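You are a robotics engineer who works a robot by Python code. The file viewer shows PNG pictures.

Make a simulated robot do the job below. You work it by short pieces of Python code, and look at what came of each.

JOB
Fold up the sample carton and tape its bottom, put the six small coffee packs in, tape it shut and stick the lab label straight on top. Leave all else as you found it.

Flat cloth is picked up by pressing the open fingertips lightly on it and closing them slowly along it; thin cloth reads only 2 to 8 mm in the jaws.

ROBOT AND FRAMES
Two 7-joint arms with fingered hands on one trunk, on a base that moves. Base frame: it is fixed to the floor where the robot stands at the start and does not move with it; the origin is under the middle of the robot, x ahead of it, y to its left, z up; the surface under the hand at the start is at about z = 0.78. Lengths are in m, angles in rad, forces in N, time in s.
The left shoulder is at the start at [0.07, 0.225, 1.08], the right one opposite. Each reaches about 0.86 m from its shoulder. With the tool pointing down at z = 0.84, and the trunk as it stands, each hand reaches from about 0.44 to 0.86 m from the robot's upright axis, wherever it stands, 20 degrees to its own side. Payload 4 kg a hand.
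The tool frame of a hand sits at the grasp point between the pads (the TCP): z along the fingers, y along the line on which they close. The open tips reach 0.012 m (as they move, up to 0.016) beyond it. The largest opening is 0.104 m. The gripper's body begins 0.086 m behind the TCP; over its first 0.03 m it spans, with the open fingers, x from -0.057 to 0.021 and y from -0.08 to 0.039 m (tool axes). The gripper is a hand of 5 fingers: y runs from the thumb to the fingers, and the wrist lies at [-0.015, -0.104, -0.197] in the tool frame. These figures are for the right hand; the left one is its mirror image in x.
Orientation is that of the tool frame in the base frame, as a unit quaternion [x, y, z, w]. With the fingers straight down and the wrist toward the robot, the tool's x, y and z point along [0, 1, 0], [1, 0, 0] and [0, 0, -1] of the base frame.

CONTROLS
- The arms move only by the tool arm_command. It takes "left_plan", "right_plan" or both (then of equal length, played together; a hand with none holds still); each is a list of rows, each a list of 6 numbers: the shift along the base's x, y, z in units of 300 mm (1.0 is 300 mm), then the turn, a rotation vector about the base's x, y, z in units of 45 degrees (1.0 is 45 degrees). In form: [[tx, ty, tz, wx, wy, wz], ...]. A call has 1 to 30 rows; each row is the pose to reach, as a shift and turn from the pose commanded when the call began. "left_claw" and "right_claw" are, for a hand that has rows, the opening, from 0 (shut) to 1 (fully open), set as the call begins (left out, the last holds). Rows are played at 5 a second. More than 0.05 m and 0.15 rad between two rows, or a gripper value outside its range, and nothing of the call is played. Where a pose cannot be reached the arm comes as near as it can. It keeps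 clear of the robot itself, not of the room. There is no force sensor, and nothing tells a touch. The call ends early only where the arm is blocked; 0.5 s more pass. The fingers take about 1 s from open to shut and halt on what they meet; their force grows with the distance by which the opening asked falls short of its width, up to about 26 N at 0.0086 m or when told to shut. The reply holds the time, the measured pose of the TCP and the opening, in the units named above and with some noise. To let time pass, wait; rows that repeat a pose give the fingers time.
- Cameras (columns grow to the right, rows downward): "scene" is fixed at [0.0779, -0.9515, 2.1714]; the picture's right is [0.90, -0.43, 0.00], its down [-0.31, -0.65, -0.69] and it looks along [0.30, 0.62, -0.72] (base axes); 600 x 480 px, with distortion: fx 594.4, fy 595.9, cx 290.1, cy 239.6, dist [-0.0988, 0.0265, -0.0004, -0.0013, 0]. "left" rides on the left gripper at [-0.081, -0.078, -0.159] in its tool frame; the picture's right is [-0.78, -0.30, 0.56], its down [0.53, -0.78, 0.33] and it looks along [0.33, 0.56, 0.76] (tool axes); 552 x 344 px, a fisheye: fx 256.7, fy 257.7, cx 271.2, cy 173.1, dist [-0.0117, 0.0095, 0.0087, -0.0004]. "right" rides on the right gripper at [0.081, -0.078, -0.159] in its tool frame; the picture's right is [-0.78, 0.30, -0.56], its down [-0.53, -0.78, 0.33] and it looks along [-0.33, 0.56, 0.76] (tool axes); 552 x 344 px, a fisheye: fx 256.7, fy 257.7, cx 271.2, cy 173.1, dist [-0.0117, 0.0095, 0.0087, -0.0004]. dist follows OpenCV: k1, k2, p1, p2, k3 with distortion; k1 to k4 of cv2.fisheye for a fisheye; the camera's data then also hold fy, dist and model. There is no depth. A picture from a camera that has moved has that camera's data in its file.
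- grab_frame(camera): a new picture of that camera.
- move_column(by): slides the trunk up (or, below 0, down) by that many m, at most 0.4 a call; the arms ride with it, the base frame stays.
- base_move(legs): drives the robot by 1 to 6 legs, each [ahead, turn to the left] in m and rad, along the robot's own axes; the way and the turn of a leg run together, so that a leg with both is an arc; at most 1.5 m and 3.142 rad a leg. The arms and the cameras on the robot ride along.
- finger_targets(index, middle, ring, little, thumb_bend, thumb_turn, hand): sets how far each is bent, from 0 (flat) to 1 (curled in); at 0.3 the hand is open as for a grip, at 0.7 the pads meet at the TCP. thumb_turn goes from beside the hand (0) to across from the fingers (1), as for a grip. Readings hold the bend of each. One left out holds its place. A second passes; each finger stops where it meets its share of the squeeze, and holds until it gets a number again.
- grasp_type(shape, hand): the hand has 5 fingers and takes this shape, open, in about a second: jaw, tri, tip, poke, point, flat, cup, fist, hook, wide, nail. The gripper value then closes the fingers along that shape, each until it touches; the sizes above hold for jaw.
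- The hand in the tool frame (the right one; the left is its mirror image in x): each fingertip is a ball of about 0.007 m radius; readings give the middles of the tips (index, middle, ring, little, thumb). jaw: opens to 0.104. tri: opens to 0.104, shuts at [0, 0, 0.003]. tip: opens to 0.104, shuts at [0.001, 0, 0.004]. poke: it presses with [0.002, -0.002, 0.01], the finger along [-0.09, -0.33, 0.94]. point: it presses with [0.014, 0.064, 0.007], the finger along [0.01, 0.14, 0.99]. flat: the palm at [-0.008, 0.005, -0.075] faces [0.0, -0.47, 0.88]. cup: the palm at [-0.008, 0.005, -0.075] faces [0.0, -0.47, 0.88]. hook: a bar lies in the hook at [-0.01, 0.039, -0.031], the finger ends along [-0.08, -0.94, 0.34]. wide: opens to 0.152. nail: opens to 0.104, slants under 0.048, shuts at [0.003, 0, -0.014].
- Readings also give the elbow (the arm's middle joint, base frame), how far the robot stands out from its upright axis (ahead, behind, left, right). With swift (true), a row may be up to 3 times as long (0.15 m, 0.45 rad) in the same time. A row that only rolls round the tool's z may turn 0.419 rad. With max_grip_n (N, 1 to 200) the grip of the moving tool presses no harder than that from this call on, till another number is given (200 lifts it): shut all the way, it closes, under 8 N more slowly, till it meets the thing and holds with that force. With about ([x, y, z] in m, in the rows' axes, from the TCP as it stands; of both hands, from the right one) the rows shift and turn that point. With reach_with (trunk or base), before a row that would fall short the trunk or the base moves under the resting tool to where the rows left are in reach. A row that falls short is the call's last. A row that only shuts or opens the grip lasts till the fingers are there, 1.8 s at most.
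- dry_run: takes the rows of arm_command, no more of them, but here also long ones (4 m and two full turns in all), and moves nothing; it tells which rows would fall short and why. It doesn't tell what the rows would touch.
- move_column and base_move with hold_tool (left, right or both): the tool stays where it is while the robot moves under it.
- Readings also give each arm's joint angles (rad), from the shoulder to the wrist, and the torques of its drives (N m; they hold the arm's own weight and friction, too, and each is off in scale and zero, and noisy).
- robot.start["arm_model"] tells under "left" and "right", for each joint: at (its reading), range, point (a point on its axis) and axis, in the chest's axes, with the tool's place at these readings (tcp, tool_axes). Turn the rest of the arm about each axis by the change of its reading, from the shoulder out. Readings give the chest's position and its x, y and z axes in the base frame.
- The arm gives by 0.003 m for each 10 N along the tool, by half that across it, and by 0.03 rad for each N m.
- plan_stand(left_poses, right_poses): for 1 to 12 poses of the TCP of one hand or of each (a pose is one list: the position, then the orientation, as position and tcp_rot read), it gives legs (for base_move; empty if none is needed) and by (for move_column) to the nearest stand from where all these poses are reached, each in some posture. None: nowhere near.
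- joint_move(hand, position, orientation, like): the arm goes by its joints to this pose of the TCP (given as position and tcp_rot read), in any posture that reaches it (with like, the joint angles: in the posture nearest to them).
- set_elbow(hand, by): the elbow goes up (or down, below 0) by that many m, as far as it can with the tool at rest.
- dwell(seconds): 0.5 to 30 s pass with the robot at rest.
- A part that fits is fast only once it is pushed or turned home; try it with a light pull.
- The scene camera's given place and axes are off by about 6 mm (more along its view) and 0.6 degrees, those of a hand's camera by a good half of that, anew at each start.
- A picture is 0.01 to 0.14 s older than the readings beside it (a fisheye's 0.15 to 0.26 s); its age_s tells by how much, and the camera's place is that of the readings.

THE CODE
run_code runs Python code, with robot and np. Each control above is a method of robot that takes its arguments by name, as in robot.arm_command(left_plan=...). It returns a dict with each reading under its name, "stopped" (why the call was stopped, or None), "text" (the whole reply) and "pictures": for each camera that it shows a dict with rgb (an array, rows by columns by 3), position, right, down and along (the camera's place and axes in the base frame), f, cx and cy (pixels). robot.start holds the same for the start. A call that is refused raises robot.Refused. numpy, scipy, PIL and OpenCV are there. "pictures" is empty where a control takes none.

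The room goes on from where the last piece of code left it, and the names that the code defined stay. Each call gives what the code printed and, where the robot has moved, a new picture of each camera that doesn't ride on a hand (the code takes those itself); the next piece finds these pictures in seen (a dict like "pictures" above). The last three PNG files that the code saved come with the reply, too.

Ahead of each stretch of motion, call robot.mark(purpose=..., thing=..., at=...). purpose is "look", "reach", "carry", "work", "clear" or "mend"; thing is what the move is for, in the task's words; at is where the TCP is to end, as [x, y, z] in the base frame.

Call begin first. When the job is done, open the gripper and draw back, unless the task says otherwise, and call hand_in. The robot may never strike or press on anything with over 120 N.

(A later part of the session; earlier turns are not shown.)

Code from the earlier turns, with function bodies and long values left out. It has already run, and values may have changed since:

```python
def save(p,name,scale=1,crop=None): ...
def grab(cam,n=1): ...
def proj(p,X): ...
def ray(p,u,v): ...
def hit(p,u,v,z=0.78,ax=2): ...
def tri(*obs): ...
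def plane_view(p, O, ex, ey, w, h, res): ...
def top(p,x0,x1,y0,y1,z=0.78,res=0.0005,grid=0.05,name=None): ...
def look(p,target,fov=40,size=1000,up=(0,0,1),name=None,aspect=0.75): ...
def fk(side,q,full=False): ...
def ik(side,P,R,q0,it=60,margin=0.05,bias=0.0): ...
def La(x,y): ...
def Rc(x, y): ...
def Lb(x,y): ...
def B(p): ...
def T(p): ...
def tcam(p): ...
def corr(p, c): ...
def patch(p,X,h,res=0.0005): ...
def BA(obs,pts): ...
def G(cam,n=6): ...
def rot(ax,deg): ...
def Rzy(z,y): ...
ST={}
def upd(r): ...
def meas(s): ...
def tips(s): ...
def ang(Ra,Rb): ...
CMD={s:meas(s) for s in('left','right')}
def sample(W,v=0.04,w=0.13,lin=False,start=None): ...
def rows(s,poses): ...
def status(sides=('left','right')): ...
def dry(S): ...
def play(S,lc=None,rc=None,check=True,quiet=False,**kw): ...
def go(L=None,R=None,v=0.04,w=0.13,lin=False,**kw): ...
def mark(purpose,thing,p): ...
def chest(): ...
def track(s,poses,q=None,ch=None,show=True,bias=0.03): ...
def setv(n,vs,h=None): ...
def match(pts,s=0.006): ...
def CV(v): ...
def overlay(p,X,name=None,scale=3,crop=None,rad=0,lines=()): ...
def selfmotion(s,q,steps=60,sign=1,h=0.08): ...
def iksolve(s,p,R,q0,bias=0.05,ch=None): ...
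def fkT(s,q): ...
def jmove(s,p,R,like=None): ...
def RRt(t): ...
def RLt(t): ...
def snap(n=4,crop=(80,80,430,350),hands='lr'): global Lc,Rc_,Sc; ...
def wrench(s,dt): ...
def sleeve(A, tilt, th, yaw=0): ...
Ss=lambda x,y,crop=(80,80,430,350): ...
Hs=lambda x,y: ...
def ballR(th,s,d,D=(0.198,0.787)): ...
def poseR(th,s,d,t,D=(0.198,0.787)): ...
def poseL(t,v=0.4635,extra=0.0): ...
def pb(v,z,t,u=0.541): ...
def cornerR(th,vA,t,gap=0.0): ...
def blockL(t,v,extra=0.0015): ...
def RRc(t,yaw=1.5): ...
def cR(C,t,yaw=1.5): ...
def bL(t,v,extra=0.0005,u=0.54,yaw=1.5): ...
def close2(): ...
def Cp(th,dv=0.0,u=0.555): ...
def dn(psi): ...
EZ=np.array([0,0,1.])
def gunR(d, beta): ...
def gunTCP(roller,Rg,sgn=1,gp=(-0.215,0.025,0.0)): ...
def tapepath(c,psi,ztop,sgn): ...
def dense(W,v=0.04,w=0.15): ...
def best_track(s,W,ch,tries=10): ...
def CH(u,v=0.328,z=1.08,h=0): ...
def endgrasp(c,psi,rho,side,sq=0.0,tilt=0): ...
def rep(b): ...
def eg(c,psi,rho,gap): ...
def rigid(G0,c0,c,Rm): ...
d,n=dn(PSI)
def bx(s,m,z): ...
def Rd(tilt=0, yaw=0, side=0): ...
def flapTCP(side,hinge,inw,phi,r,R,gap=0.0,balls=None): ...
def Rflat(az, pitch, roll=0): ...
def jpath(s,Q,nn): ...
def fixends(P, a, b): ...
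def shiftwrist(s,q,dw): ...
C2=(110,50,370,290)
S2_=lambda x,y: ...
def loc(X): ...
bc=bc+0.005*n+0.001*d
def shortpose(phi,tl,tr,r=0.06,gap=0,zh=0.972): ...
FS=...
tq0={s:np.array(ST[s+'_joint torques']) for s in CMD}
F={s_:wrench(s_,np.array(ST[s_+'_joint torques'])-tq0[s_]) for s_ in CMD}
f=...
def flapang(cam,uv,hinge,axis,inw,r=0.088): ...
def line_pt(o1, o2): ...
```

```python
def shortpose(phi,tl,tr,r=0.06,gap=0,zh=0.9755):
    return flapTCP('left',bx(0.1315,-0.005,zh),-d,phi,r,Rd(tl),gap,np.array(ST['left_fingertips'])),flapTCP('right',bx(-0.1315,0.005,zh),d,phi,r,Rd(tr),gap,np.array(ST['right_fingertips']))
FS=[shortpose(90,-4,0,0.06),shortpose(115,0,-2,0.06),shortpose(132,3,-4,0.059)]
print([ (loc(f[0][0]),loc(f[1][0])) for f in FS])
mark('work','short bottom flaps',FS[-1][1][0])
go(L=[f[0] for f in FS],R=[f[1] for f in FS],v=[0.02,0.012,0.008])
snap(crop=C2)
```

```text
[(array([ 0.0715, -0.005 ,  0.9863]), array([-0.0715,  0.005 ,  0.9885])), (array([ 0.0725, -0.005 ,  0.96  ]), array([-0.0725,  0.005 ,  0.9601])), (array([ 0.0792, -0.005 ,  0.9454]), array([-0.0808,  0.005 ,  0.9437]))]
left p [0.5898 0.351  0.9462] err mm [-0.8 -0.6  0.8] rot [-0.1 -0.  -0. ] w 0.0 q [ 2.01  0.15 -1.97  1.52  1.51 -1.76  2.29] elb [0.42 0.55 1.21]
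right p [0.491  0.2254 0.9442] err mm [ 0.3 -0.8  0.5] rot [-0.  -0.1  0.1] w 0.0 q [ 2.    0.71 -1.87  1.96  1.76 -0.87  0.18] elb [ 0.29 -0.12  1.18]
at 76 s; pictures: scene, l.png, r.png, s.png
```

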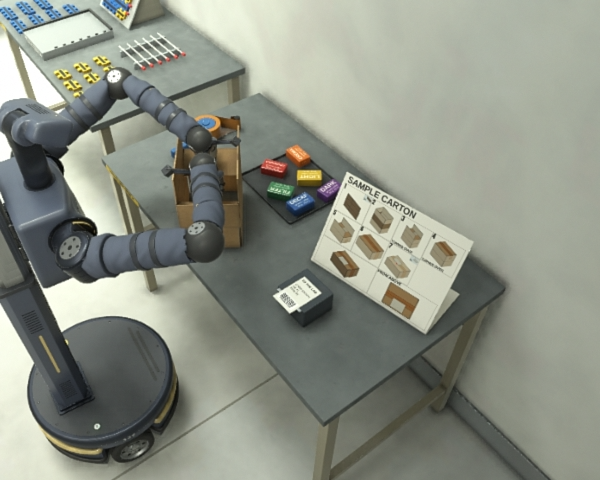

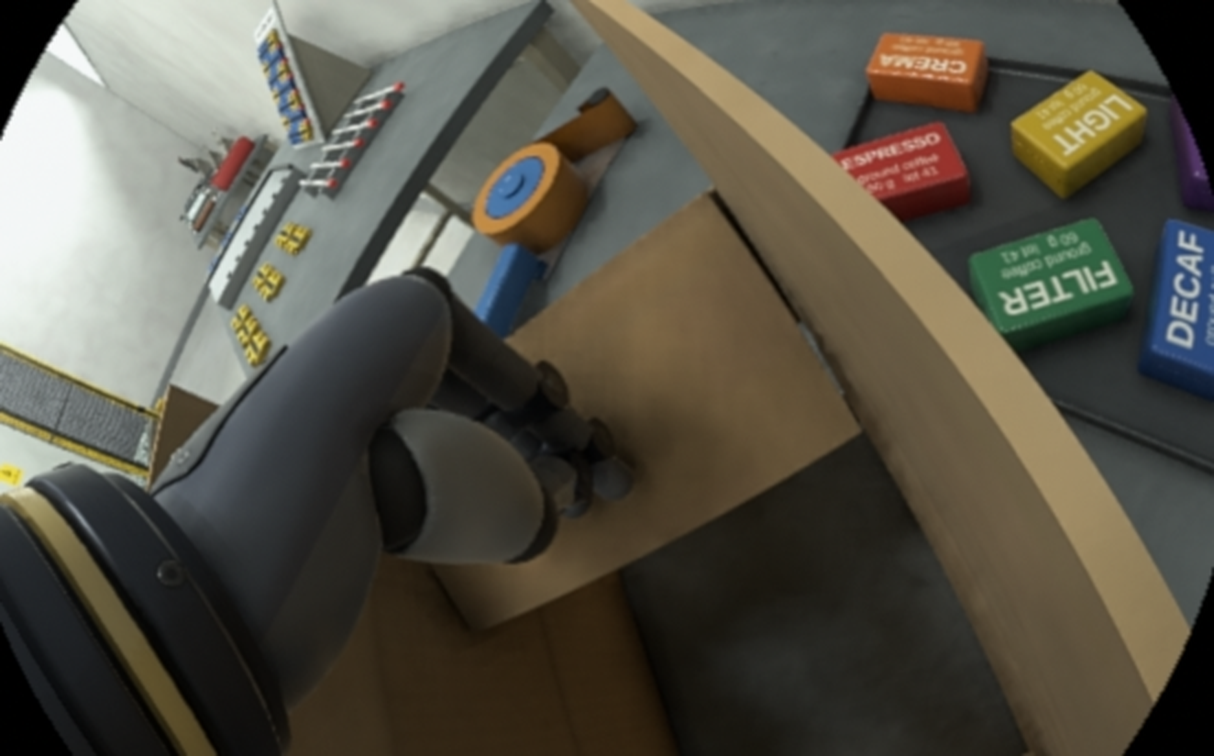

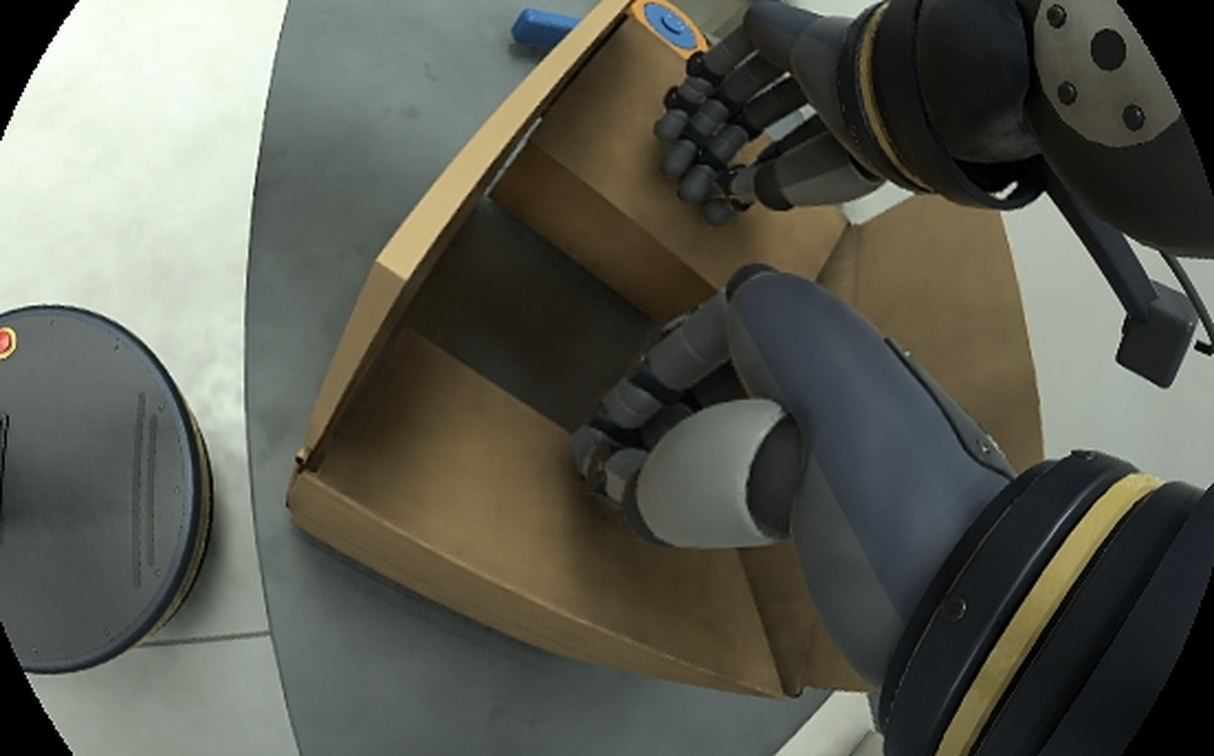

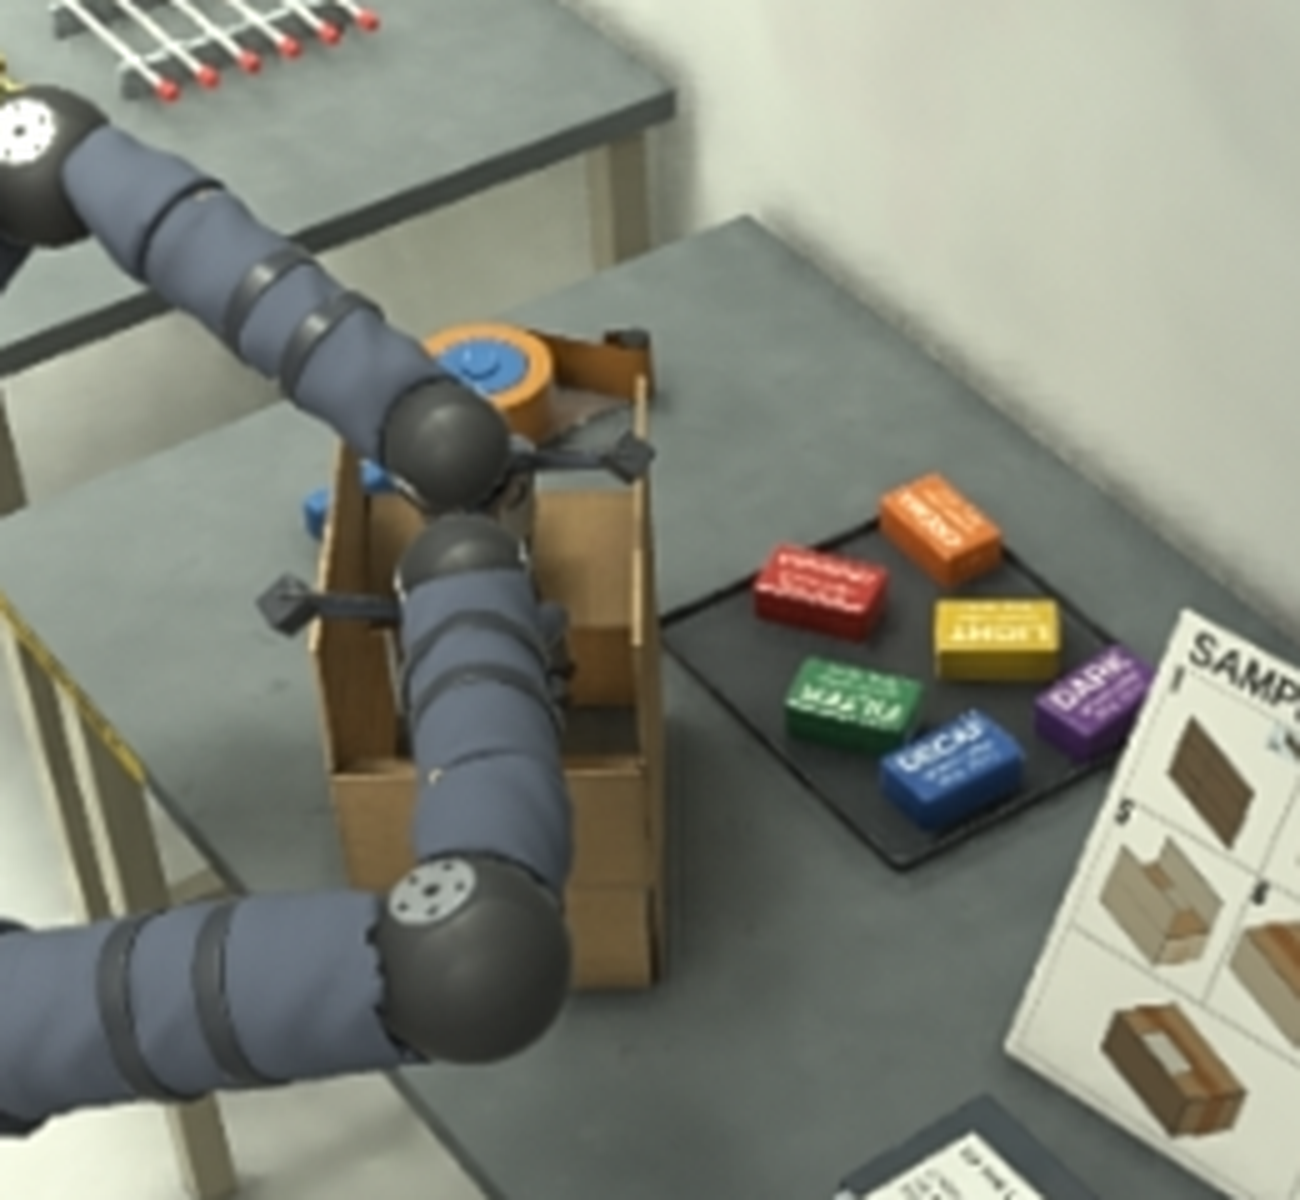

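```python
ft=line_pt((Sc,S2_(600,626)),(Lc,Hs(750,500)));print('far tip',ft,line_pt((Rc_,Hs(620,218)),(Lc,Hs(750,500))),90+np.degrees(np.arctan2(0.977-ft[1],0.131-ft[0])))
print('near',flapang(Rc_,Hs(500,385),bx(-0.1315,0,0.977),n,d,0.089),flapang(Lc,Hs(1026,752),bx(-0.1315,0,0.977),n,d,0.089))
print(loc(tips('left')),loc(tips('right')))
```

```text
far tip [0.0519 0.931 ] [0.0555 0.9211] 120.17981447071416
near 126.2 87.2
[[ 0.0773 -0.0102  0.9441]
 [ 0.0785  0.0072  0.9434]
 [ 0.0822  0.0221  0.9468]
 [ 0.084   0.0376  0.9585]
 [ 0.0872 -0.002   0.9487]] [[-0.0703  0.008   0.939 ]
 [-0.0801 -0.009   0.9408]
 [-0.079  -0.0228  0.9435]
 [-0.0764 -0.0384  0.9557]
 [-0.0748  0.0031  0.9453]]
at 76 s; pictures: none, as the robot has not moved
```

```python
AZ=108
RhA=Rflat(AZ,32);TIPF=np.array([-0.008,0.104,-0.02])
preL=(bx(0.055,0.135,1.06),Rd(-10,0,-45));preR=(bx(0.03,-0.14,1.075)-RhA@TIPF,RhA)
print(loc(preR[0]))
Lw=[(CMD['left'][0]+[0,0,-0.0025],CMD['left'][1]),(bx(0.075,-0.002,1.0),Rd(-4)),(bx(0.07,0.02,1.075),Rd(-8,0,-12)),(bx(0.062,0.085,1.11),Rd(-10,0,-32)),(bx(0.056,0.13,1.09),Rd(-10,0,-43)),preL]
Rw=[(CMD['right'][0]+[0,0,-0.002],CMD['right'][1]),(bx(-0.075,0.003,1.0),Rd(0)),(bx(-0.07,-0.015,1.08),Rd(0,8)),(bx(-0.055,-0.10,1.115),Rd(0,28)),(bx(-0.035,-0.19,1.09),Rd(0,48)),preR]
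S=sample({'left':Lw,'right':Rw},v=[0.003,0.03,0.04,0.04,0.04,0.03])
track('left',S['left']);track('right',S['right']);print(dry(S))
```

```text
[-0.0397 -0.2191  1.0621]
left 0 [ 1.98  0.16 -1.95  1.51  1.49 -1.77  2.28] 0.0 0.0 [0.42 0.55 1.21]
left 2 [ 2.05  0.22 -1.84  1.47  1.59 -1.81  2.18] 0.0 0.0 [0.4  0.57 1.23]
left 3 [ 2.12  0.3  -1.79  1.55  1.6  -1.8   2.22] 0.0 0.0 [0.39 0.6  1.24]
left 5 [ 2.21  0.47 -1.69  1.79  1.59 -1.74  2.37] 0.0 0.0 [0.36 0.66 1.26]
left 6 [ 2.25  0.58 -1.65  1.97  1.56 -1.71  2.48] 0.0 0.0 [0.35 0.69 1.26]
left 8 [ 2.26  0.73 -1.59  2.24  1.47 -1.68  2.66] 0.0 0.0 [0.33 0.73 1.24]
left 9 [ 2.23  0.79 -1.56  2.36  1.42 -1.69  2.75] 0.0 0.0 [0.32 0.75 1.23]
left 11 [ 2.12  0.8  -1.55  2.44  1.3  -1.7   2.84] 0.012 0.04 [0.34 0.75 1.21]
 worst 0.0118 0.04
right 0 [ 1.93  0.72 -1.8   1.97  1.71 -0.91  0.2 ] 0.0 0.0 [ 0.3  -0.13  1.17]
right 2 [ 1.89  0.74 -1.58  1.92  1.77 -1.04  0.16] 0.0 0.0 [ 0.29 -0.13  1.16]
right 3 [ 1.89  0.71 -1.47  1.82  1.87 -1.16  0.04] 0.0 0.0 [ 0.3  -0.12  1.17]
right 5 [ 1.85  0.61 -1.31  1.52  1.99 -1.38 -0.29] 0.0 0.0 [ 0.32 -0.1   1.16]
right 6 [ 1.82  0.52 -1.25  1.28  2.02 -1.51 -0.53] 0.0 0.0 [ 0.34 -0.07  1.16]
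right 8 [ 1.83  0.25 -1.18  0.63  1.98 -1.79 -1.08] 0.0 0.0 [0.38 0.01 1.17]
right 9 [ 1.83  0.12 -1.1   0.33  1.85 -1.88 -1.37] 0.013 0.04 [0.38 0.05 1.18]
right 11 [ 1.77  0.12 -1.03  0.33  1.68 -1.88 -1.58] 0.034 0.12 [0.39 0.05 1.16]
 worst 0.0338 0.123
right hand would fall short: row 10, 11, 12 (row 10: the arm is stretched; short by 0.016 m and 0.052 rad; no clear posture reaches the last pose from here; it does with the base 0.1 m ahead and 0.0 to the left and the trunk moved by 0.15; with reach_with the robot looks for a place from which the rows are in reach)
left fingertips at the last pose, as now bent (base frame): [[0.375, 0.492, 1.063], [0.364, 0.499, 1.05], [0.356, 0.507, 1.04], [0.34, 0.519, 1.038], [0.373, 0.506, 1.06]]
right fingertips at the last pose, as now bent (base frame): [[0.65, 0.273, 1.056], [0.669, 0.274, 1.058], [0.682, 0.283, 1.06], [0.694, 0.293, 1.073], [0.657, 0.273, 1.062]]
at 76 s; pictures: scene
```

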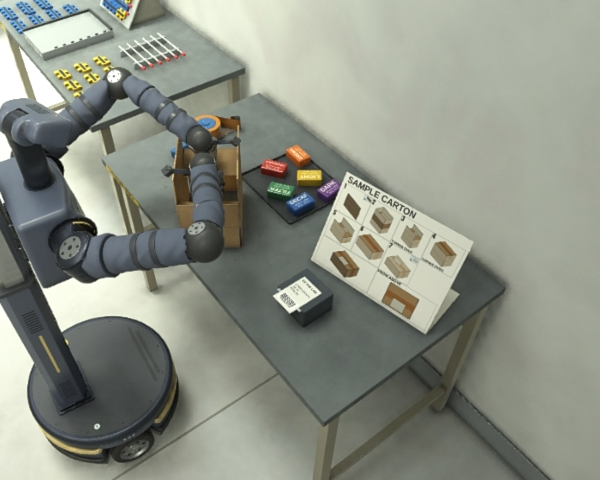

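```python
RhA=Rflat(90,33)
preL=(bx(0.035,0.118,1.055),Rd(-15,0,-28));preR=(bx(0.0,-0.125,1.06)-RhA@TIPF,RhA)
print(loc(preR[0]))
Lw=[(CMD['left'][0]+[0,0,-0.0025],CMD['left'][1]),(bx(0.075,-0.002,1.0),Rd(-4)),(bx(0.068,0.02,1.075),Rd(-8,0,-8)),(bx(0.052,0.08,1.105),Rd(-12,0,-20)),(bx(0.04,0.118,1.09),Rd(-15,0,-27)),preL]
Rw=[(CMD['right'][0]+[0,0,-0.002],CMD['right'][1]),(bx(-0.075,0.003,1.0),Rd(0)),(bx(-0.076,-0.015,1.08),Rd(0,6)),(bx(-0.08,-0.09,1.11),Rd(-2,20)),(bx(-0.085,-0.165,1.09),Rd(-4,32)),preR]
S=sample({'left':Lw,'right':Rw},v=[0.003,0.03,0.035,0.035,0.035,0.025])
mark('reach','long bottom flaps',preR[0])
play(S)
upd(robot.grasp_type(shape='flat',hand='right'));print(ST['right_fingertips'],ST['right_bend']);status(['right'])
snap(crop=C2)
```

```text
[-0.0909 -0.1789  1.049 ]
left p [0.4656 0.3866 1.0538] err mm [ 1.1  0.8 -1.2] rot [-0.1  0.1 -0.1] w 0.0 q [ 2.25  0.7  -1.68  2.26  1.58 -1.6   2.67] elb [0.33 0.72 1.25]
right p [0.6377 0.1144 1.047 ] err mm [ 2.2  1.9 -2. ] rot [-0.4  0.1 -0. ] w 0.0 q [ 1.85  0.39 -1.56  0.75  2.2  -1.66 -1.19] elb [ 0.36 -0.04  1.17]
[[0.0124, 0.0934, -0.0215], [-0.011, 0.1003, -0.0128], [-0.0331, 0.0932, -0.018], [-0.0569, 0.0689, -0.0303], [0.0427, 0.0544, -0.0456]] [0.03, 0.05, 0.04, 0.11, 0.32, 0.22]
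right p [0.6378 0.1141 1.0468] err mm [ 2.3  1.7 -2.2] rot [-0.3  0.2 -0.1] w 0.096 q [ 1.85  0.39 -1.56  0.75  2.2  -1.66 -1.19] elb [ 0.36 -0.04  1.17]
at 80 s; pictures: scene, l.png, r.png, s.png
```

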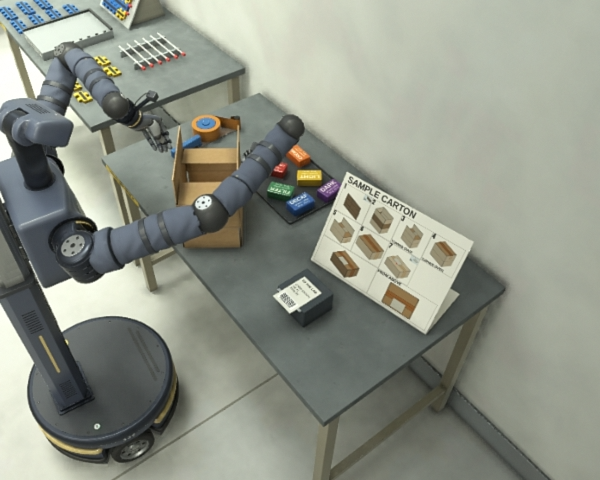

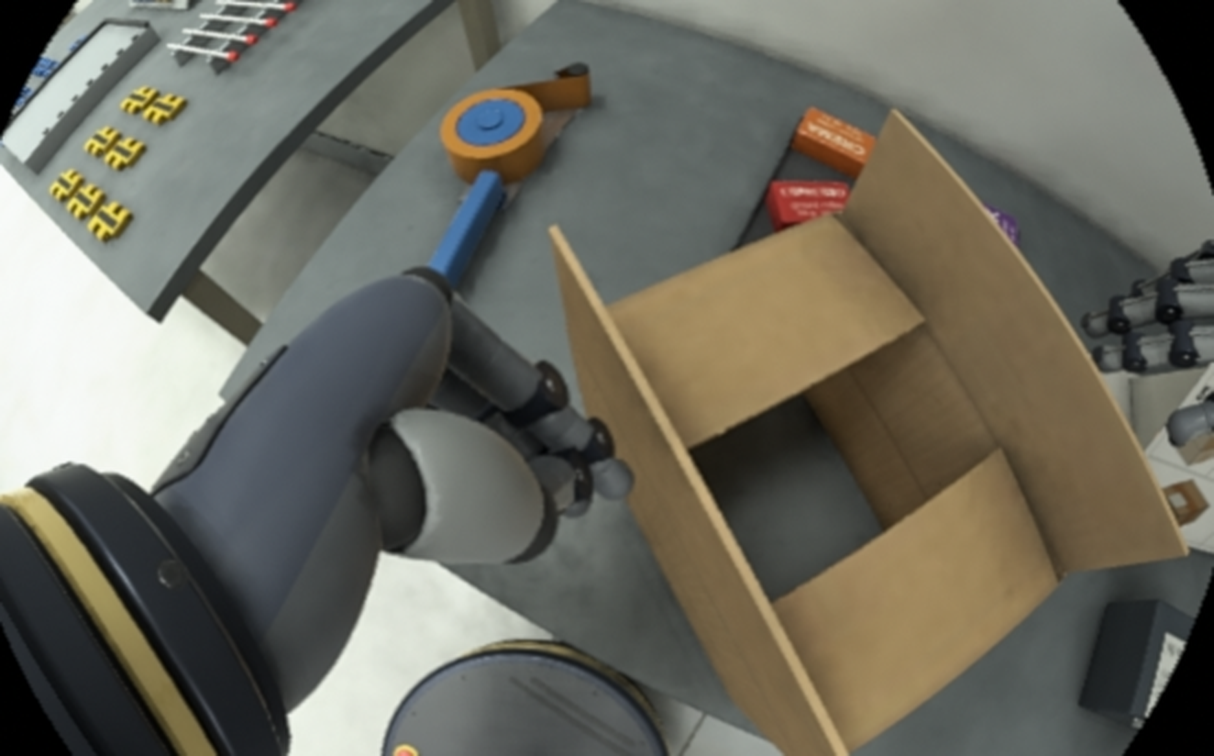

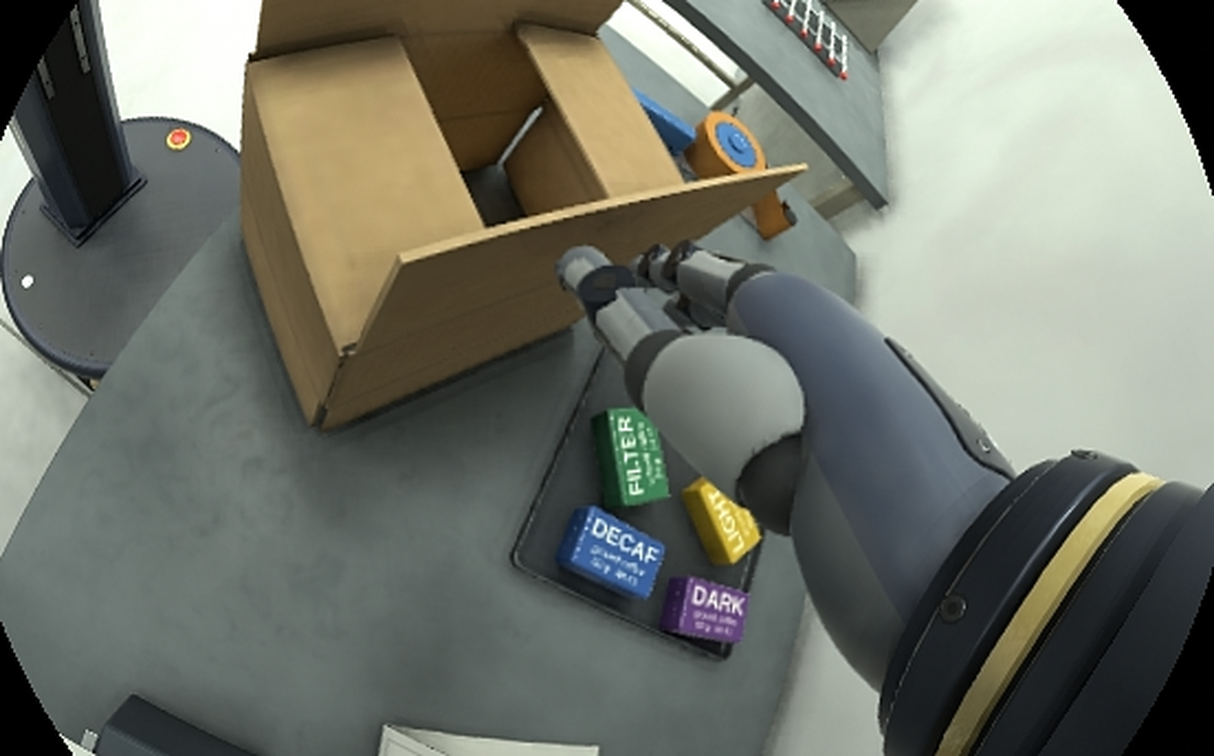

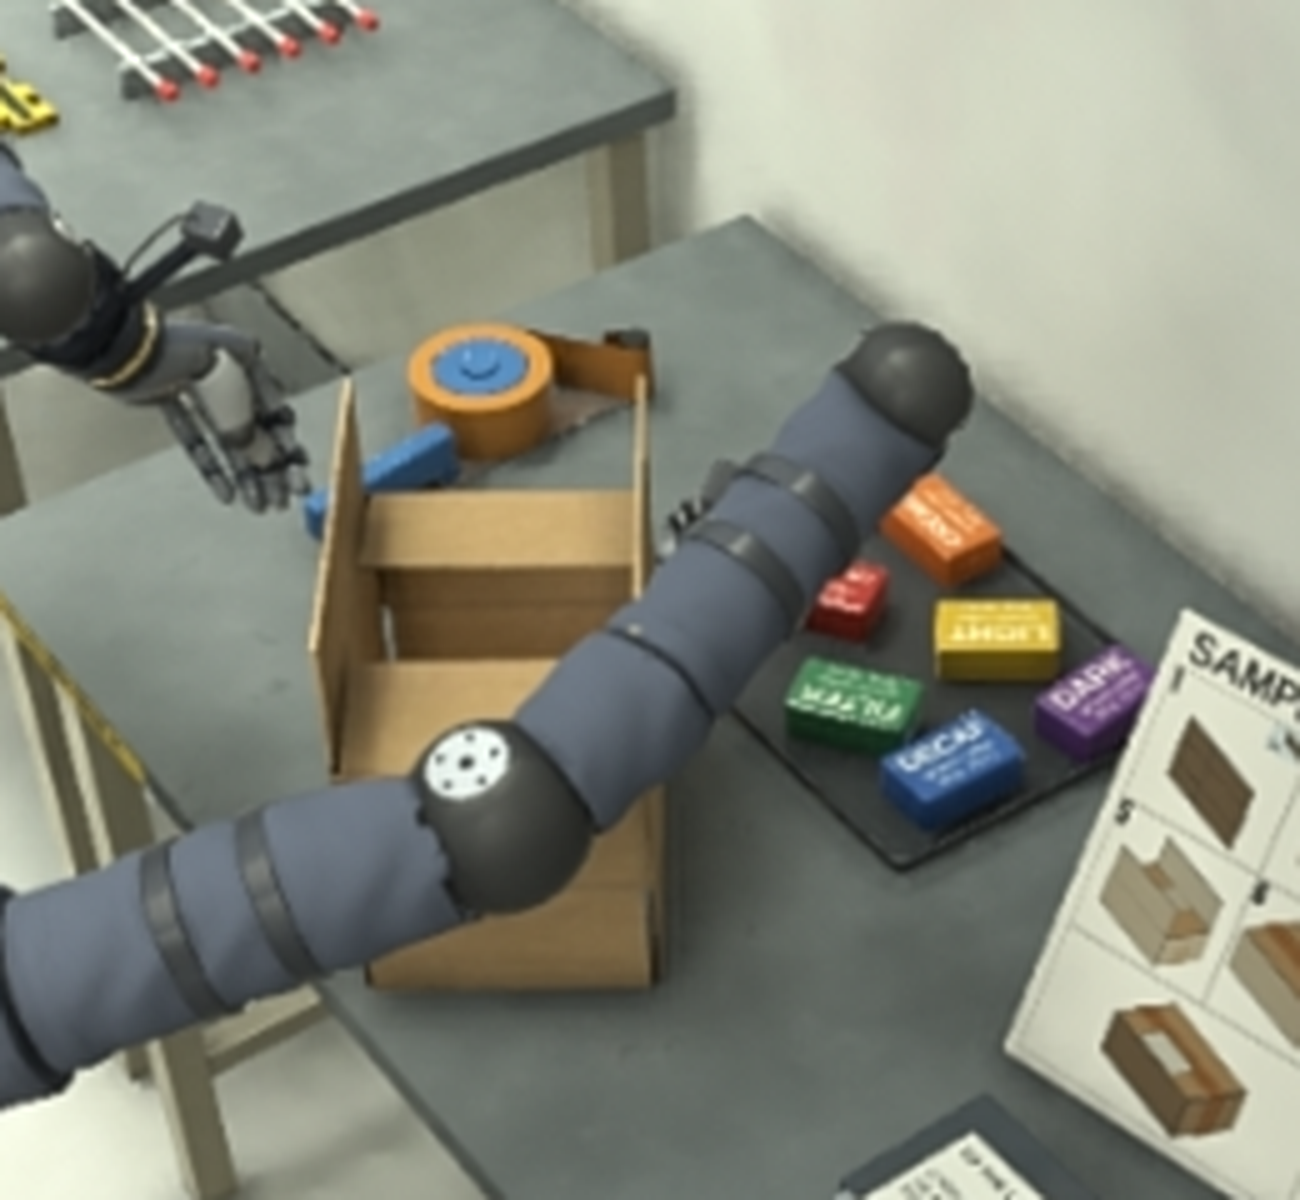

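```python
CMD['right']=(CMD['right'][0]+(meas('right')[0]-CMD['right'][0])*0.6,CMD['right'][1])
upd(robot.dry_run(right_plan=[[0]*6]))
FT=np.array(ST['right_fingertips']);MT=FT[1]
ZH=0.9785
def longL(phi,s,r,side,tilt): return flapTCP('left',bx(s,0.090,ZH),-n,phi,r,Rd(tilt,0,side),0,np.array(ST['left_fingertips']))
def longR(phi,s,r,az,pitch):
    R=Rflat(az,pitch);p,R=flapTCP('right',bx(s,-0.090,ZH),n,phi,r,R,0,FT[:3]-MT);return p-R@MT,R
def holdR(s,m,z,az=108,pitch=12):
    R=Rflat(az,pitch);return bx(s,m,z+0.007)-R@MT,R
Lw=[longL(0,0.035,0.072,-28,-15),longL(22,0.037,0.07,-27,-15),longL(48,0.045,0.064,-22,-15),longL(72,0.06,0.056,-14,-15),longL(87,0.075,0.05,-8,-15),longL(90,0.078,0.048,-7,-15)]
Rw=[longR(0,0.005,0.074,91,33),longR(22,0.01,0.076,94,31),longR(46,0.018,0.078,98,27),longR(68,0.026,0.08,102,21),longR(83,0.033,0.086,105,16),holdR(0.04,0.012,0.980)]
S=sample({'left':Lw,'right':Rw},v=[0.015,0.018,0.018,0.018,0.014,0.008])
track('right',S['right']);print(dry(S))
mark('work','long bottom flaps',Rw[-1][0])
play(S)
snap(crop=C2);print(loc(tips('right')),loc(tips('left')))
```

```text
right 0 [ 1.82  0.41 -1.47  0.82  2.14 -1.66 -1.14] 0.0 0.0 [ 0.36 -0.04  1.16]
right 2 [ 1.76  0.44 -1.33  0.97  2.08 -1.66 -1.06] 0.0 0.0 [ 0.36 -0.05  1.14]
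right 4 [ 1.67  0.46 -1.23  1.09  2.06 -1.64 -1.03] 0.0 0.0 [ 0.36 -0.06  1.12]
right 6 [ 1.56  0.46 -1.15  1.14  2.05 -1.61 -1.06] 0.0 0.0 [ 0.36 -0.06  1.09]
right 7 [ 1.51  0.45 -1.12  1.14  2.05 -1.6  -1.09] 0.0 0.0 [ 0.36 -0.06  1.07]
right 9 [ 1.43  0.43 -1.09  1.13  2.06 -1.59 -1.15] 0.0 0.0 [ 0.36 -0.05  1.05]
right 11 [ 1.39  0.41 -1.07  1.12  2.07 -1.58 -1.19] 0.0 0.0 [ 0.37 -0.04  1.03]
right 13 [ 1.36  0.39 -1.04  1.11  2.08 -1.59 -1.21] 0.0 0.0 [ 0.37 -0.04  1.02]
 worst 0.0 0.0
every row is in reach
left fingertips at the last pose, as now bent (base frame): [[0.47, 0.476, 0.99], [0.455, 0.485, 0.988], [0.443, 0.495, 0.987], [0.43, 0.506, 0.996], [0.467, 0.49, 0.991]]
right fingertips at the last pose, as now bent (base frame): [[0.462, 0.412, 0.993], [0.478, 0.431, 0.987], [0.501, 0.435, 0.99], [0.534, 0.425, 0.995], [0.457, 0.359, 1.006]]
STOPPED stopped in row 7 (right hand): the arm was blocked; the commanded pose is now the measured one
time: 82.1
left_position: [0.4397, 0.4663, 1.0349]
left_tcp_rot: [0.225, 0.95, -0.16, 0.148]
left_grip_width: 0.0
left_shape: jaw
left_bend: [0.72, 0.72, 0.71, 0.71, 0.76, 1.0]
left_fingertips: [[-0.007, -0.0011, 0.0029], [0.0118, 0.0015, 0.0025], [0.0268, 0.0039, -0.0004], [0.0422, 0.0063, -0.0121], [0.0015, 0.0101, -0.0044]]
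left_joint angles: [2.175, 0.567, -1.74, 1.991, 1.578, -1.592, 2.485]
left_joint torques: [13.48, -1.95, 5.69, -2.54, -0.61, -0.03, 0.16]
left_elbow: [0.2205, 0.7461, 1.2399]
right_position: [0.5593, 0.283, 1.0384]
right_tcp_rot: [-0.109, 0.993, 0.054, -0.001]
right_grip_width: 0.0
right_shape: flat
right_bend: [0.0, 0.0, 0.01, 0.0, 0.7, 0.03]
right_fingertips: [[0.0224, 0.1009, -0.0321], [-0.0094, 0.1061, -0.0193], [-0.0317, 0.0955, -0.0198], [-0.056, 0.0743, -0.0359], [0.041, 0.0562, -0.0473]]
right_joint angles: [1.796, 0.546, -1.503, 1.093, 2.321, -1.45, -1.072]
right_joint torques: [19.91, 0.52, 6.88, -1.99, 1.06, 0.51, 0.13]
right_elbow: [0.3503, -0.0132, 1.1441]
left joints allow a turn about the tool's z of: [1.745, -1.396]
right joints allow a turn about the tool's z of: [3.665, -0.698]
trunk travel left (down, up): [-0.576, 0.364]
robot x, y, heading: [-0.0464, 0.3227, 0.11]
stands out: [0.676, 0.27, 0.454, 0.445]
chest position: [-0.0414, 0.3268, 1.0784]
chest axes: [[0.9937, 0.1122, -0.0031], [-0.1122, 0.9937, -0.0019], [0.0028, 0.0022, 1.0]]
stopped in row 7 (right hand): the arm was blocked; the commanded pose is now the measured one
Traceback (most recent call last):
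  File "code56", line 16, in <module>
    play(S)
    ~~~~^^^
  File "code10", line 62, in play
    raise RuntimeError('stopped')
RuntimeError: stopped
at 82 s; pictures: scene
```

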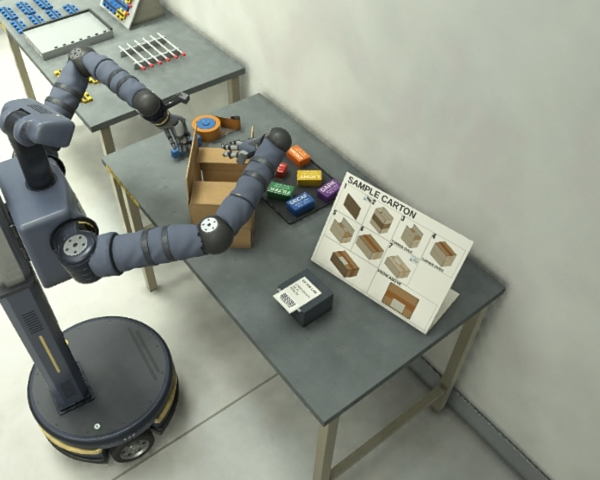

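```python
snap(crop=C2);print(loc(tips('right')),loc(tips('left')))
print([ (loc(p+R@MT)) for p,R in S['right']])
print([ (loc(p)) for p,R in S['left']])
```

```text
[[ 0.     -0.0475  1.0809]
 [ 0.0241 -0.0695  1.0691]
 [ 0.0286 -0.0937  1.0686]
 [ 0.0244 -0.1267  1.0826]
 [-0.0482 -0.0594  1.0911]] [[0.0536 0.0525 1.035 ]
 [0.0564 0.0699 1.0281]
 [0.0595 0.0847 1.0249]
 [0.065  0.1029 1.0295]
 [0.0664 0.0618 1.036 ]]
[array([ 0.0043, -0.1164,  1.0525]), array([ 0.0073, -0.0985,  1.054 ]), array([ 0.0098, -0.0797,  1.0557]), array([ 0.0128, -0.063 ,  1.0536]), array([ 0.0161, -0.0478,  1.0451]), array([ 0.0198, -0.0362,  1.0365]), array([ 0.0231, -0.0267,  1.0262]), array([ 0.026 , -0.019 ,  1.0163]), array([ 0.0293, -0.0131,  1.0071]), array([ 0.032 , -0.008 ,  0.9995]), array([ 0.0345, -0.0029,  0.9947]), array([0.0368, 0.0021, 0.9905]), array([0.0387, 0.0071, 0.9876]), array([0.04 , 0.012, 0.987])]
[array([0.0349, 0.1063, 1.0509]), array([0.0354, 0.0919, 1.0496]), array([0.0368, 0.0772, 1.0486]), array([0.0395, 0.0651, 1.0438]), array([0.0428, 0.0546, 1.0349]), array([0.0476, 0.0474, 1.0256]), array([0.054 , 0.0427, 1.0149]), array([0.06  , 0.04  , 1.0059]), array([0.067 , 0.0395, 0.9992]), array([0.0736, 0.0403, 0.9943]), array([0.0758, 0.041 , 0.9927]), array([0.077 , 0.0415, 0.9919]), array([0.0777, 0.0419, 0.9913]), array([0.078 , 0.042 , 0.9911])]
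at 82 s; pictures: l.png, r.png, s.png
```

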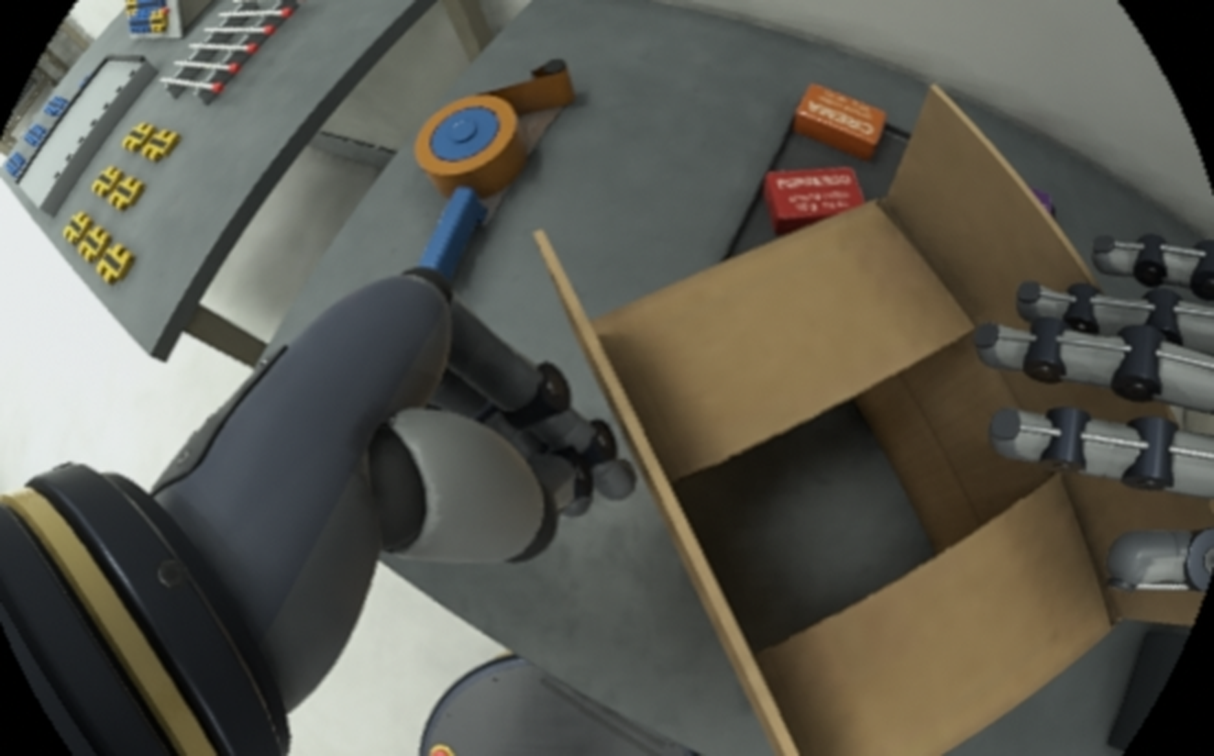

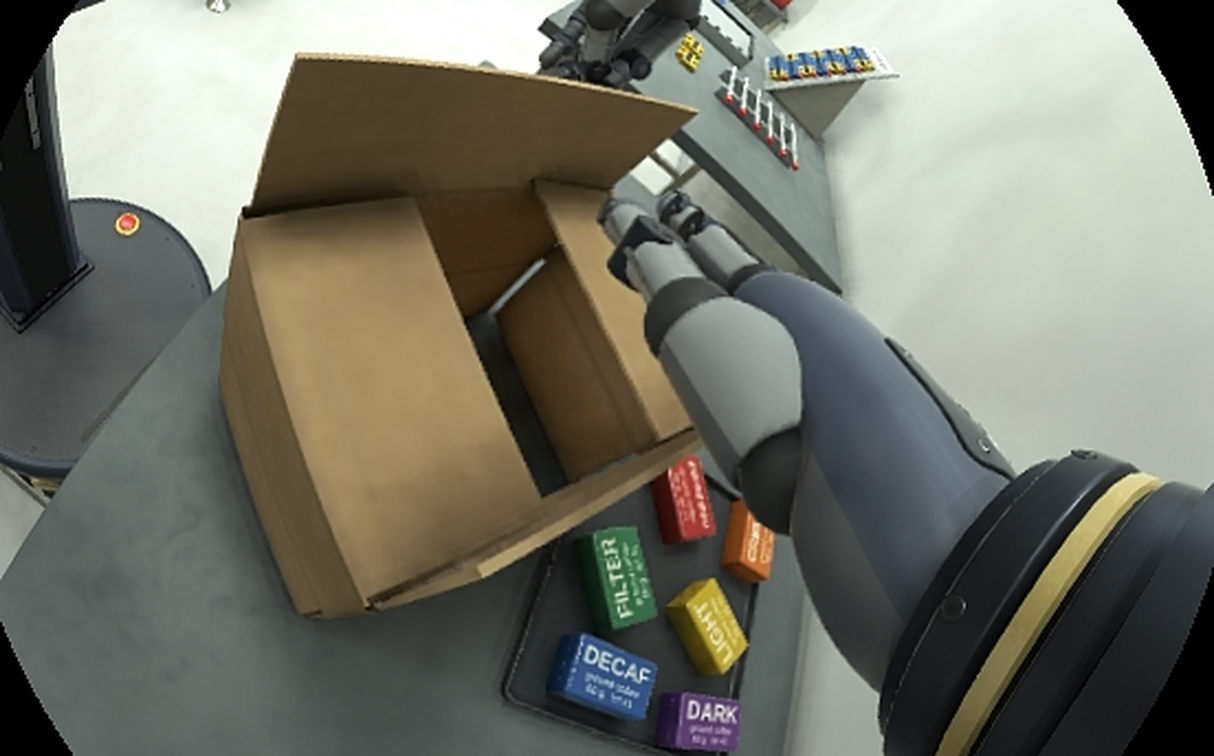

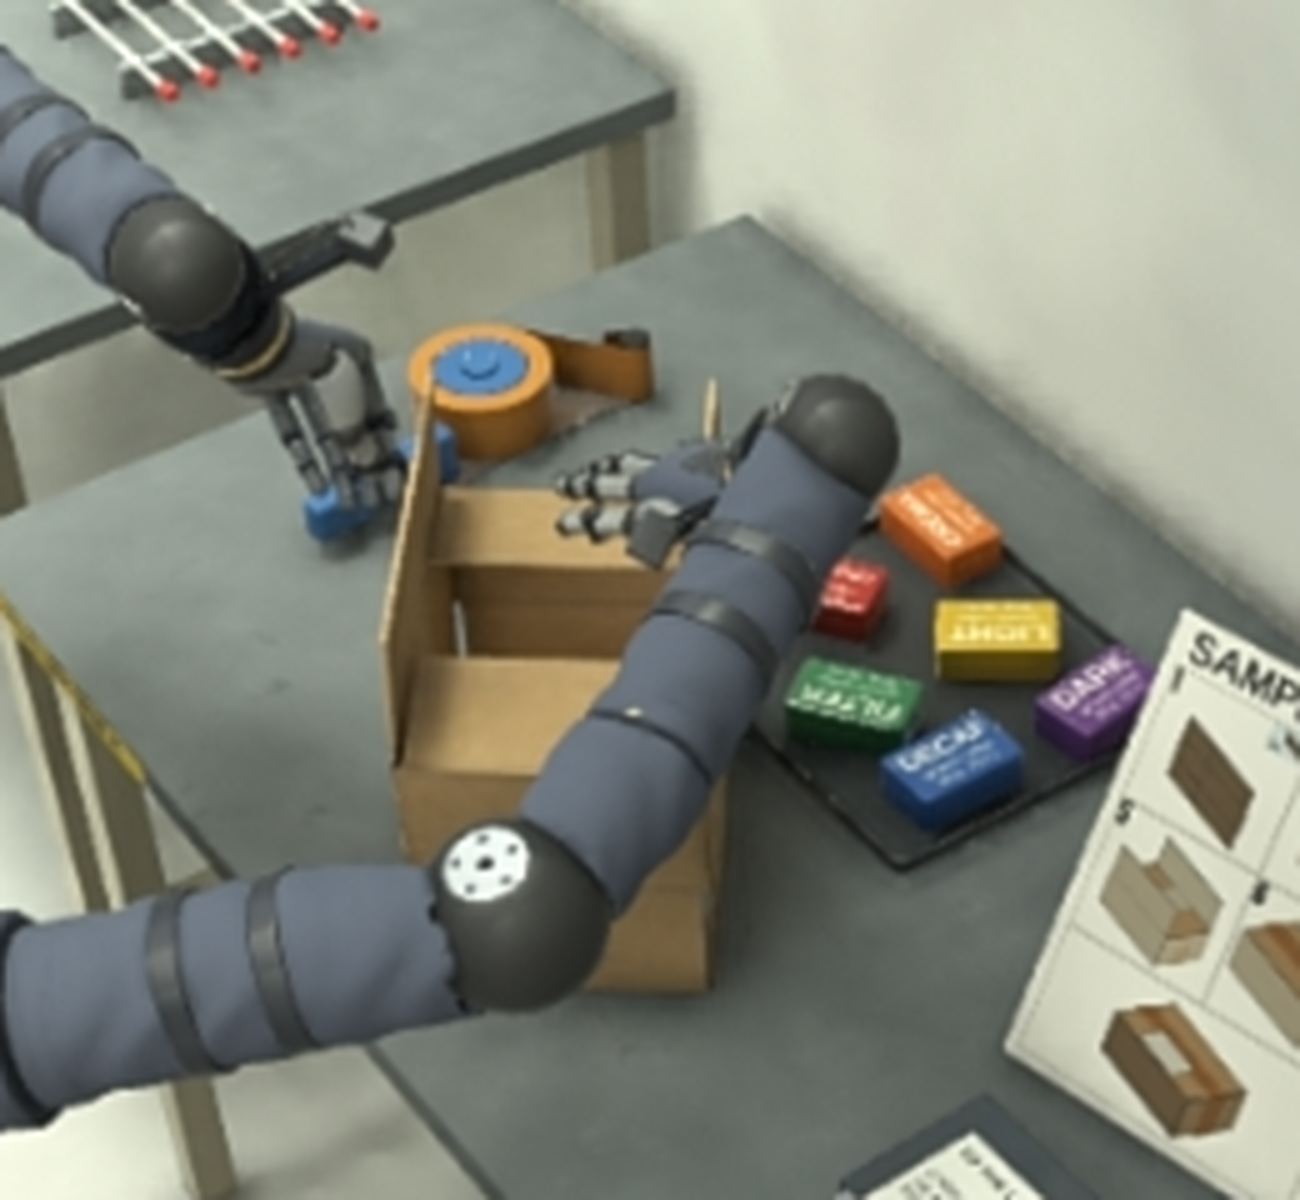

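```python
for k,p in [('farL',(431,378)),('farR',(712,378)),('nearL',(384,638))]: print(k,loc(hit(Sc,*S2_(*p),1.068)))
for k,p in [('hinge farL',(437,488)),('hinge nearL',(398,766))]: print(k,loc(hit(Sc,*S2_(*p),0.978)))
print('hinge nearR',loc(hit(Rc_,*Hs(370,606),0.978)),'nearL',loc(hit(Rc_,*Hs(243,212),0.978)),'top nearR',loc(hit(Rc_,*Hs(480,570),1.068)))
print('hinge farR',loc(hit(Lc,*Hs(885,200),0.978)),'nearR',loc(hit(Lc,*Hs(1115,625),0.978)))
R1_=Rflat(86,33)
pr=(bx(-0.015,-0.168,1.05)-R1_@MT,R1_)
Rw=[(CMD['right'][0]+[0,0,0.022],CMD['right'][1]),(bx(-0.005,-0.14,1.10)-Rflat(89,29)@MT,Rflat(89,29)),(bx(-0.013,-0.168,1.085)-R1_@MT,R1_),pr]
S=sample({'right':Rw},v=0.025);track('right',S['right']);print(dry(S))
```

```text
farL [0.1299 0.0415 1.068 ]
farR [ 0.1263 -0.133   1.068 ]
nearL [-0.1151  0.0502  1.068 ]
hinge farL [0.135  0.0466 0.978 ]
hinge nearL [-0.1245  0.051   0.978 ]
hinge nearR [-0.1419 -0.1315  0.978 ] nearL [-0.1308  0.0488  0.978 ] top nearR [-0.1357 -0.1298  1.068 ]
hinge farR [ 0.1234 -0.1373  0.978 ] nearR [-0.1364 -0.1232  0.978 ]
right 0 [ 1.79  0.52 -1.41  1.05  2.27 -1.52 -1.03] 0.0 0.0 [ 0.35 -0.07  1.15]
right 1 [ 1.79  0.48 -1.35  0.98  2.2  -1.6  -1.02] 0.0 0.0 [ 0.35 -0.06  1.15]
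right 2 [ 1.81  0.43 -1.3   0.84  2.13 -1.69 -1.07] 0.0 0.0 [ 0.36 -0.05  1.15]
right 3 [ 1.82  0.37 -1.27  0.66  2.05 -1.78 -1.15] 0.0 0.0 [ 0.37 -0.03  1.16]
right 4 [ 1.84  0.31 -1.26  0.49  1.95 -1.84 -1.23] 0.0 0.0 [ 0.37 -0.01  1.17]
right 5 [ 1.82  0.32 -1.23  0.51  1.89 -1.82 -1.22] 0.0 0.0 [ 0.37 -0.01  1.16]
right 6 [ 1.75  0.38 -1.2   0.64  1.87 -1.78 -1.18] 0.0 0.0 [ 0.37 -0.03  1.14]
 worst 0.0 0.0
every row is in reach
right fingertips at the last pose, as now bent (base frame): [[0.594, 0.304, 1.065], [0.616, 0.313, 1.056], [0.639, 0.306, 1.058], [0.664, 0.291, 1.076], [0.572, 0.26, 1.088]]
at 82 s; pictures: scene
```

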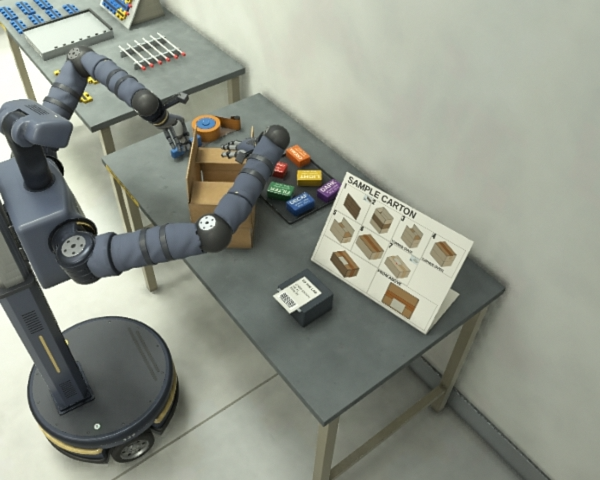

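```python
R1_=Rflat(90,45)
pr=(bx(-0.005,-0.163,1.04)-R1_@MT,R1_)
Rw=[(CMD['right'][0]+[0,0,0.022],CMD['right'][1]),(bx(0.0,-0.13,1.098)-Rflat(92,36)@MT,Rflat(92,36)),(bx(-0.004,-0.163,1.08)-R1_@MT,R1_),pr]
S=sample({'right':Rw},v=0.022)
mark('mend','long bottom flaps',pr[0])
play(S,rc=1.0)
snap(crop=C2);print(loc(tips('right')),ST['right_fingertips'],ST['right_bend'],ST['chest position'],ST['chest axes'])
```

```text
DRY: right hand would fall short: row 6, 7 (row 6: joint 4 at its end (1 is at the shoulder); short by 0.012 m and 0.052 rad; another posture of the arm reaches the last pose; with reach_with the robot looks for a place from which the rows are in reach)
right fingertips at the last pose, as now bent (base frame): [[0.593, 0.316, 1.055], [0.614, 0.325, 1.044], [0.638, 0.32, 1.049], [0.664, 0.311, 1.07], [0.573, 0.276, 1.086]]
Traceback (most recent call last):
  File "code59", line 7, in <module>
    play(S,rc=1.0)
    ~~~~^^^^^^^^^^
  File "code10", line 51, in play
    if not t.startswith('every row is in reach'): print('DRY:',t);raise RuntimeError('not in reach')
                                                                  ^^^^^^^^^^^^^^^^^^^^^^^^^^^^^^^^^^
RuntimeError: not in reach
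at 82 s; pictures: scene
```

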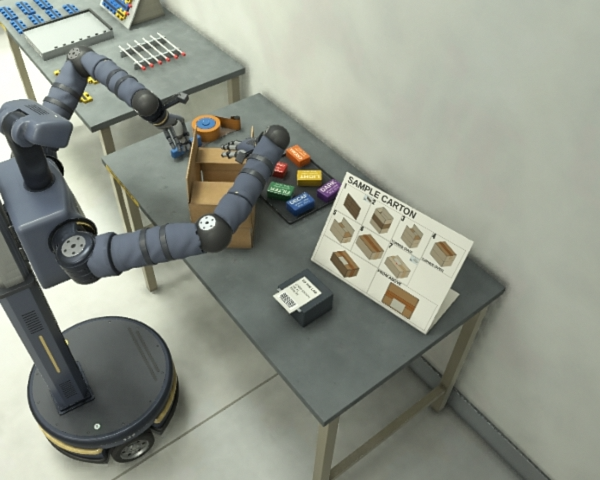

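```python
R1_=Rflat(85,35,5)
print(((FT-MT)@R1_.T)@np.array([d,n,EZ]).T)
pr=(bx(-0.022,-0.166,1.04)-R1_@MT,R1_)
Rw=[(CMD['right'][0]+[0,0,0.02],CMD['right'][1]),(bx(-0.008,-0.13,1.092)-Rflat(88,30,3)@MT,Rflat(88,30,3)),(bx(-0.02,-0.166,1.075)-R1_@MT,R1_),pr]
S=sample({'right':Rw},v=0.022)
mark('mend','long bottom flaps',pr[0])
play(S,rc=1.0)
snap(crop=C2);print(loc(tips('right')),ST['right_fingertips'],ST['right_bend'],ST['chest position'],ST['chest axes'])
```

```text
[[-0.0155  0.0175  0.0111]
 [ 0.      0.      0.    ]
 [ 0.0045 -0.0229  0.0044]
 [-0.0043 -0.0553  0.0179]
 [-0.0602  0.0263  0.0419]]
right p [0.6366 0.0747 1.0427] err mm [-3.1 -2.9  2.4] rot [-1.  -0.1  1.3] w 0.0962 q [ 1.87  0.4  -1.64  0.66  2.21 -1.7  -1.16] elb [ 0.36 -0.04  1.17]
[[-0.0397 -0.1446  1.0552]
 [-0.0218 -0.1587  1.0464]
 [-0.0203 -0.1833  1.0469]
 [-0.0247 -0.2147  1.0641]
 [-0.0844 -0.1381  1.0842]] [[0.0121, 0.0961, -0.0253], [-0.0094, 0.1061, -0.0193], [-0.0317, 0.0955, -0.0198], [-0.056, 0.0743, -0.0359], [0.0409, 0.0565, -0.0471]] [0.0, 0.0, 0.01, 0.0, 0.7, 0.0] [-0.0453, 0.3257, 1.0816] [[0.9938, 0.1114, -0.0001], [-0.1114, 0.9938, -0.0003], [0.0001, 0.0003, 1.0]]
at 85 s; pictures: scene, l.png, r.png, s.png
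```

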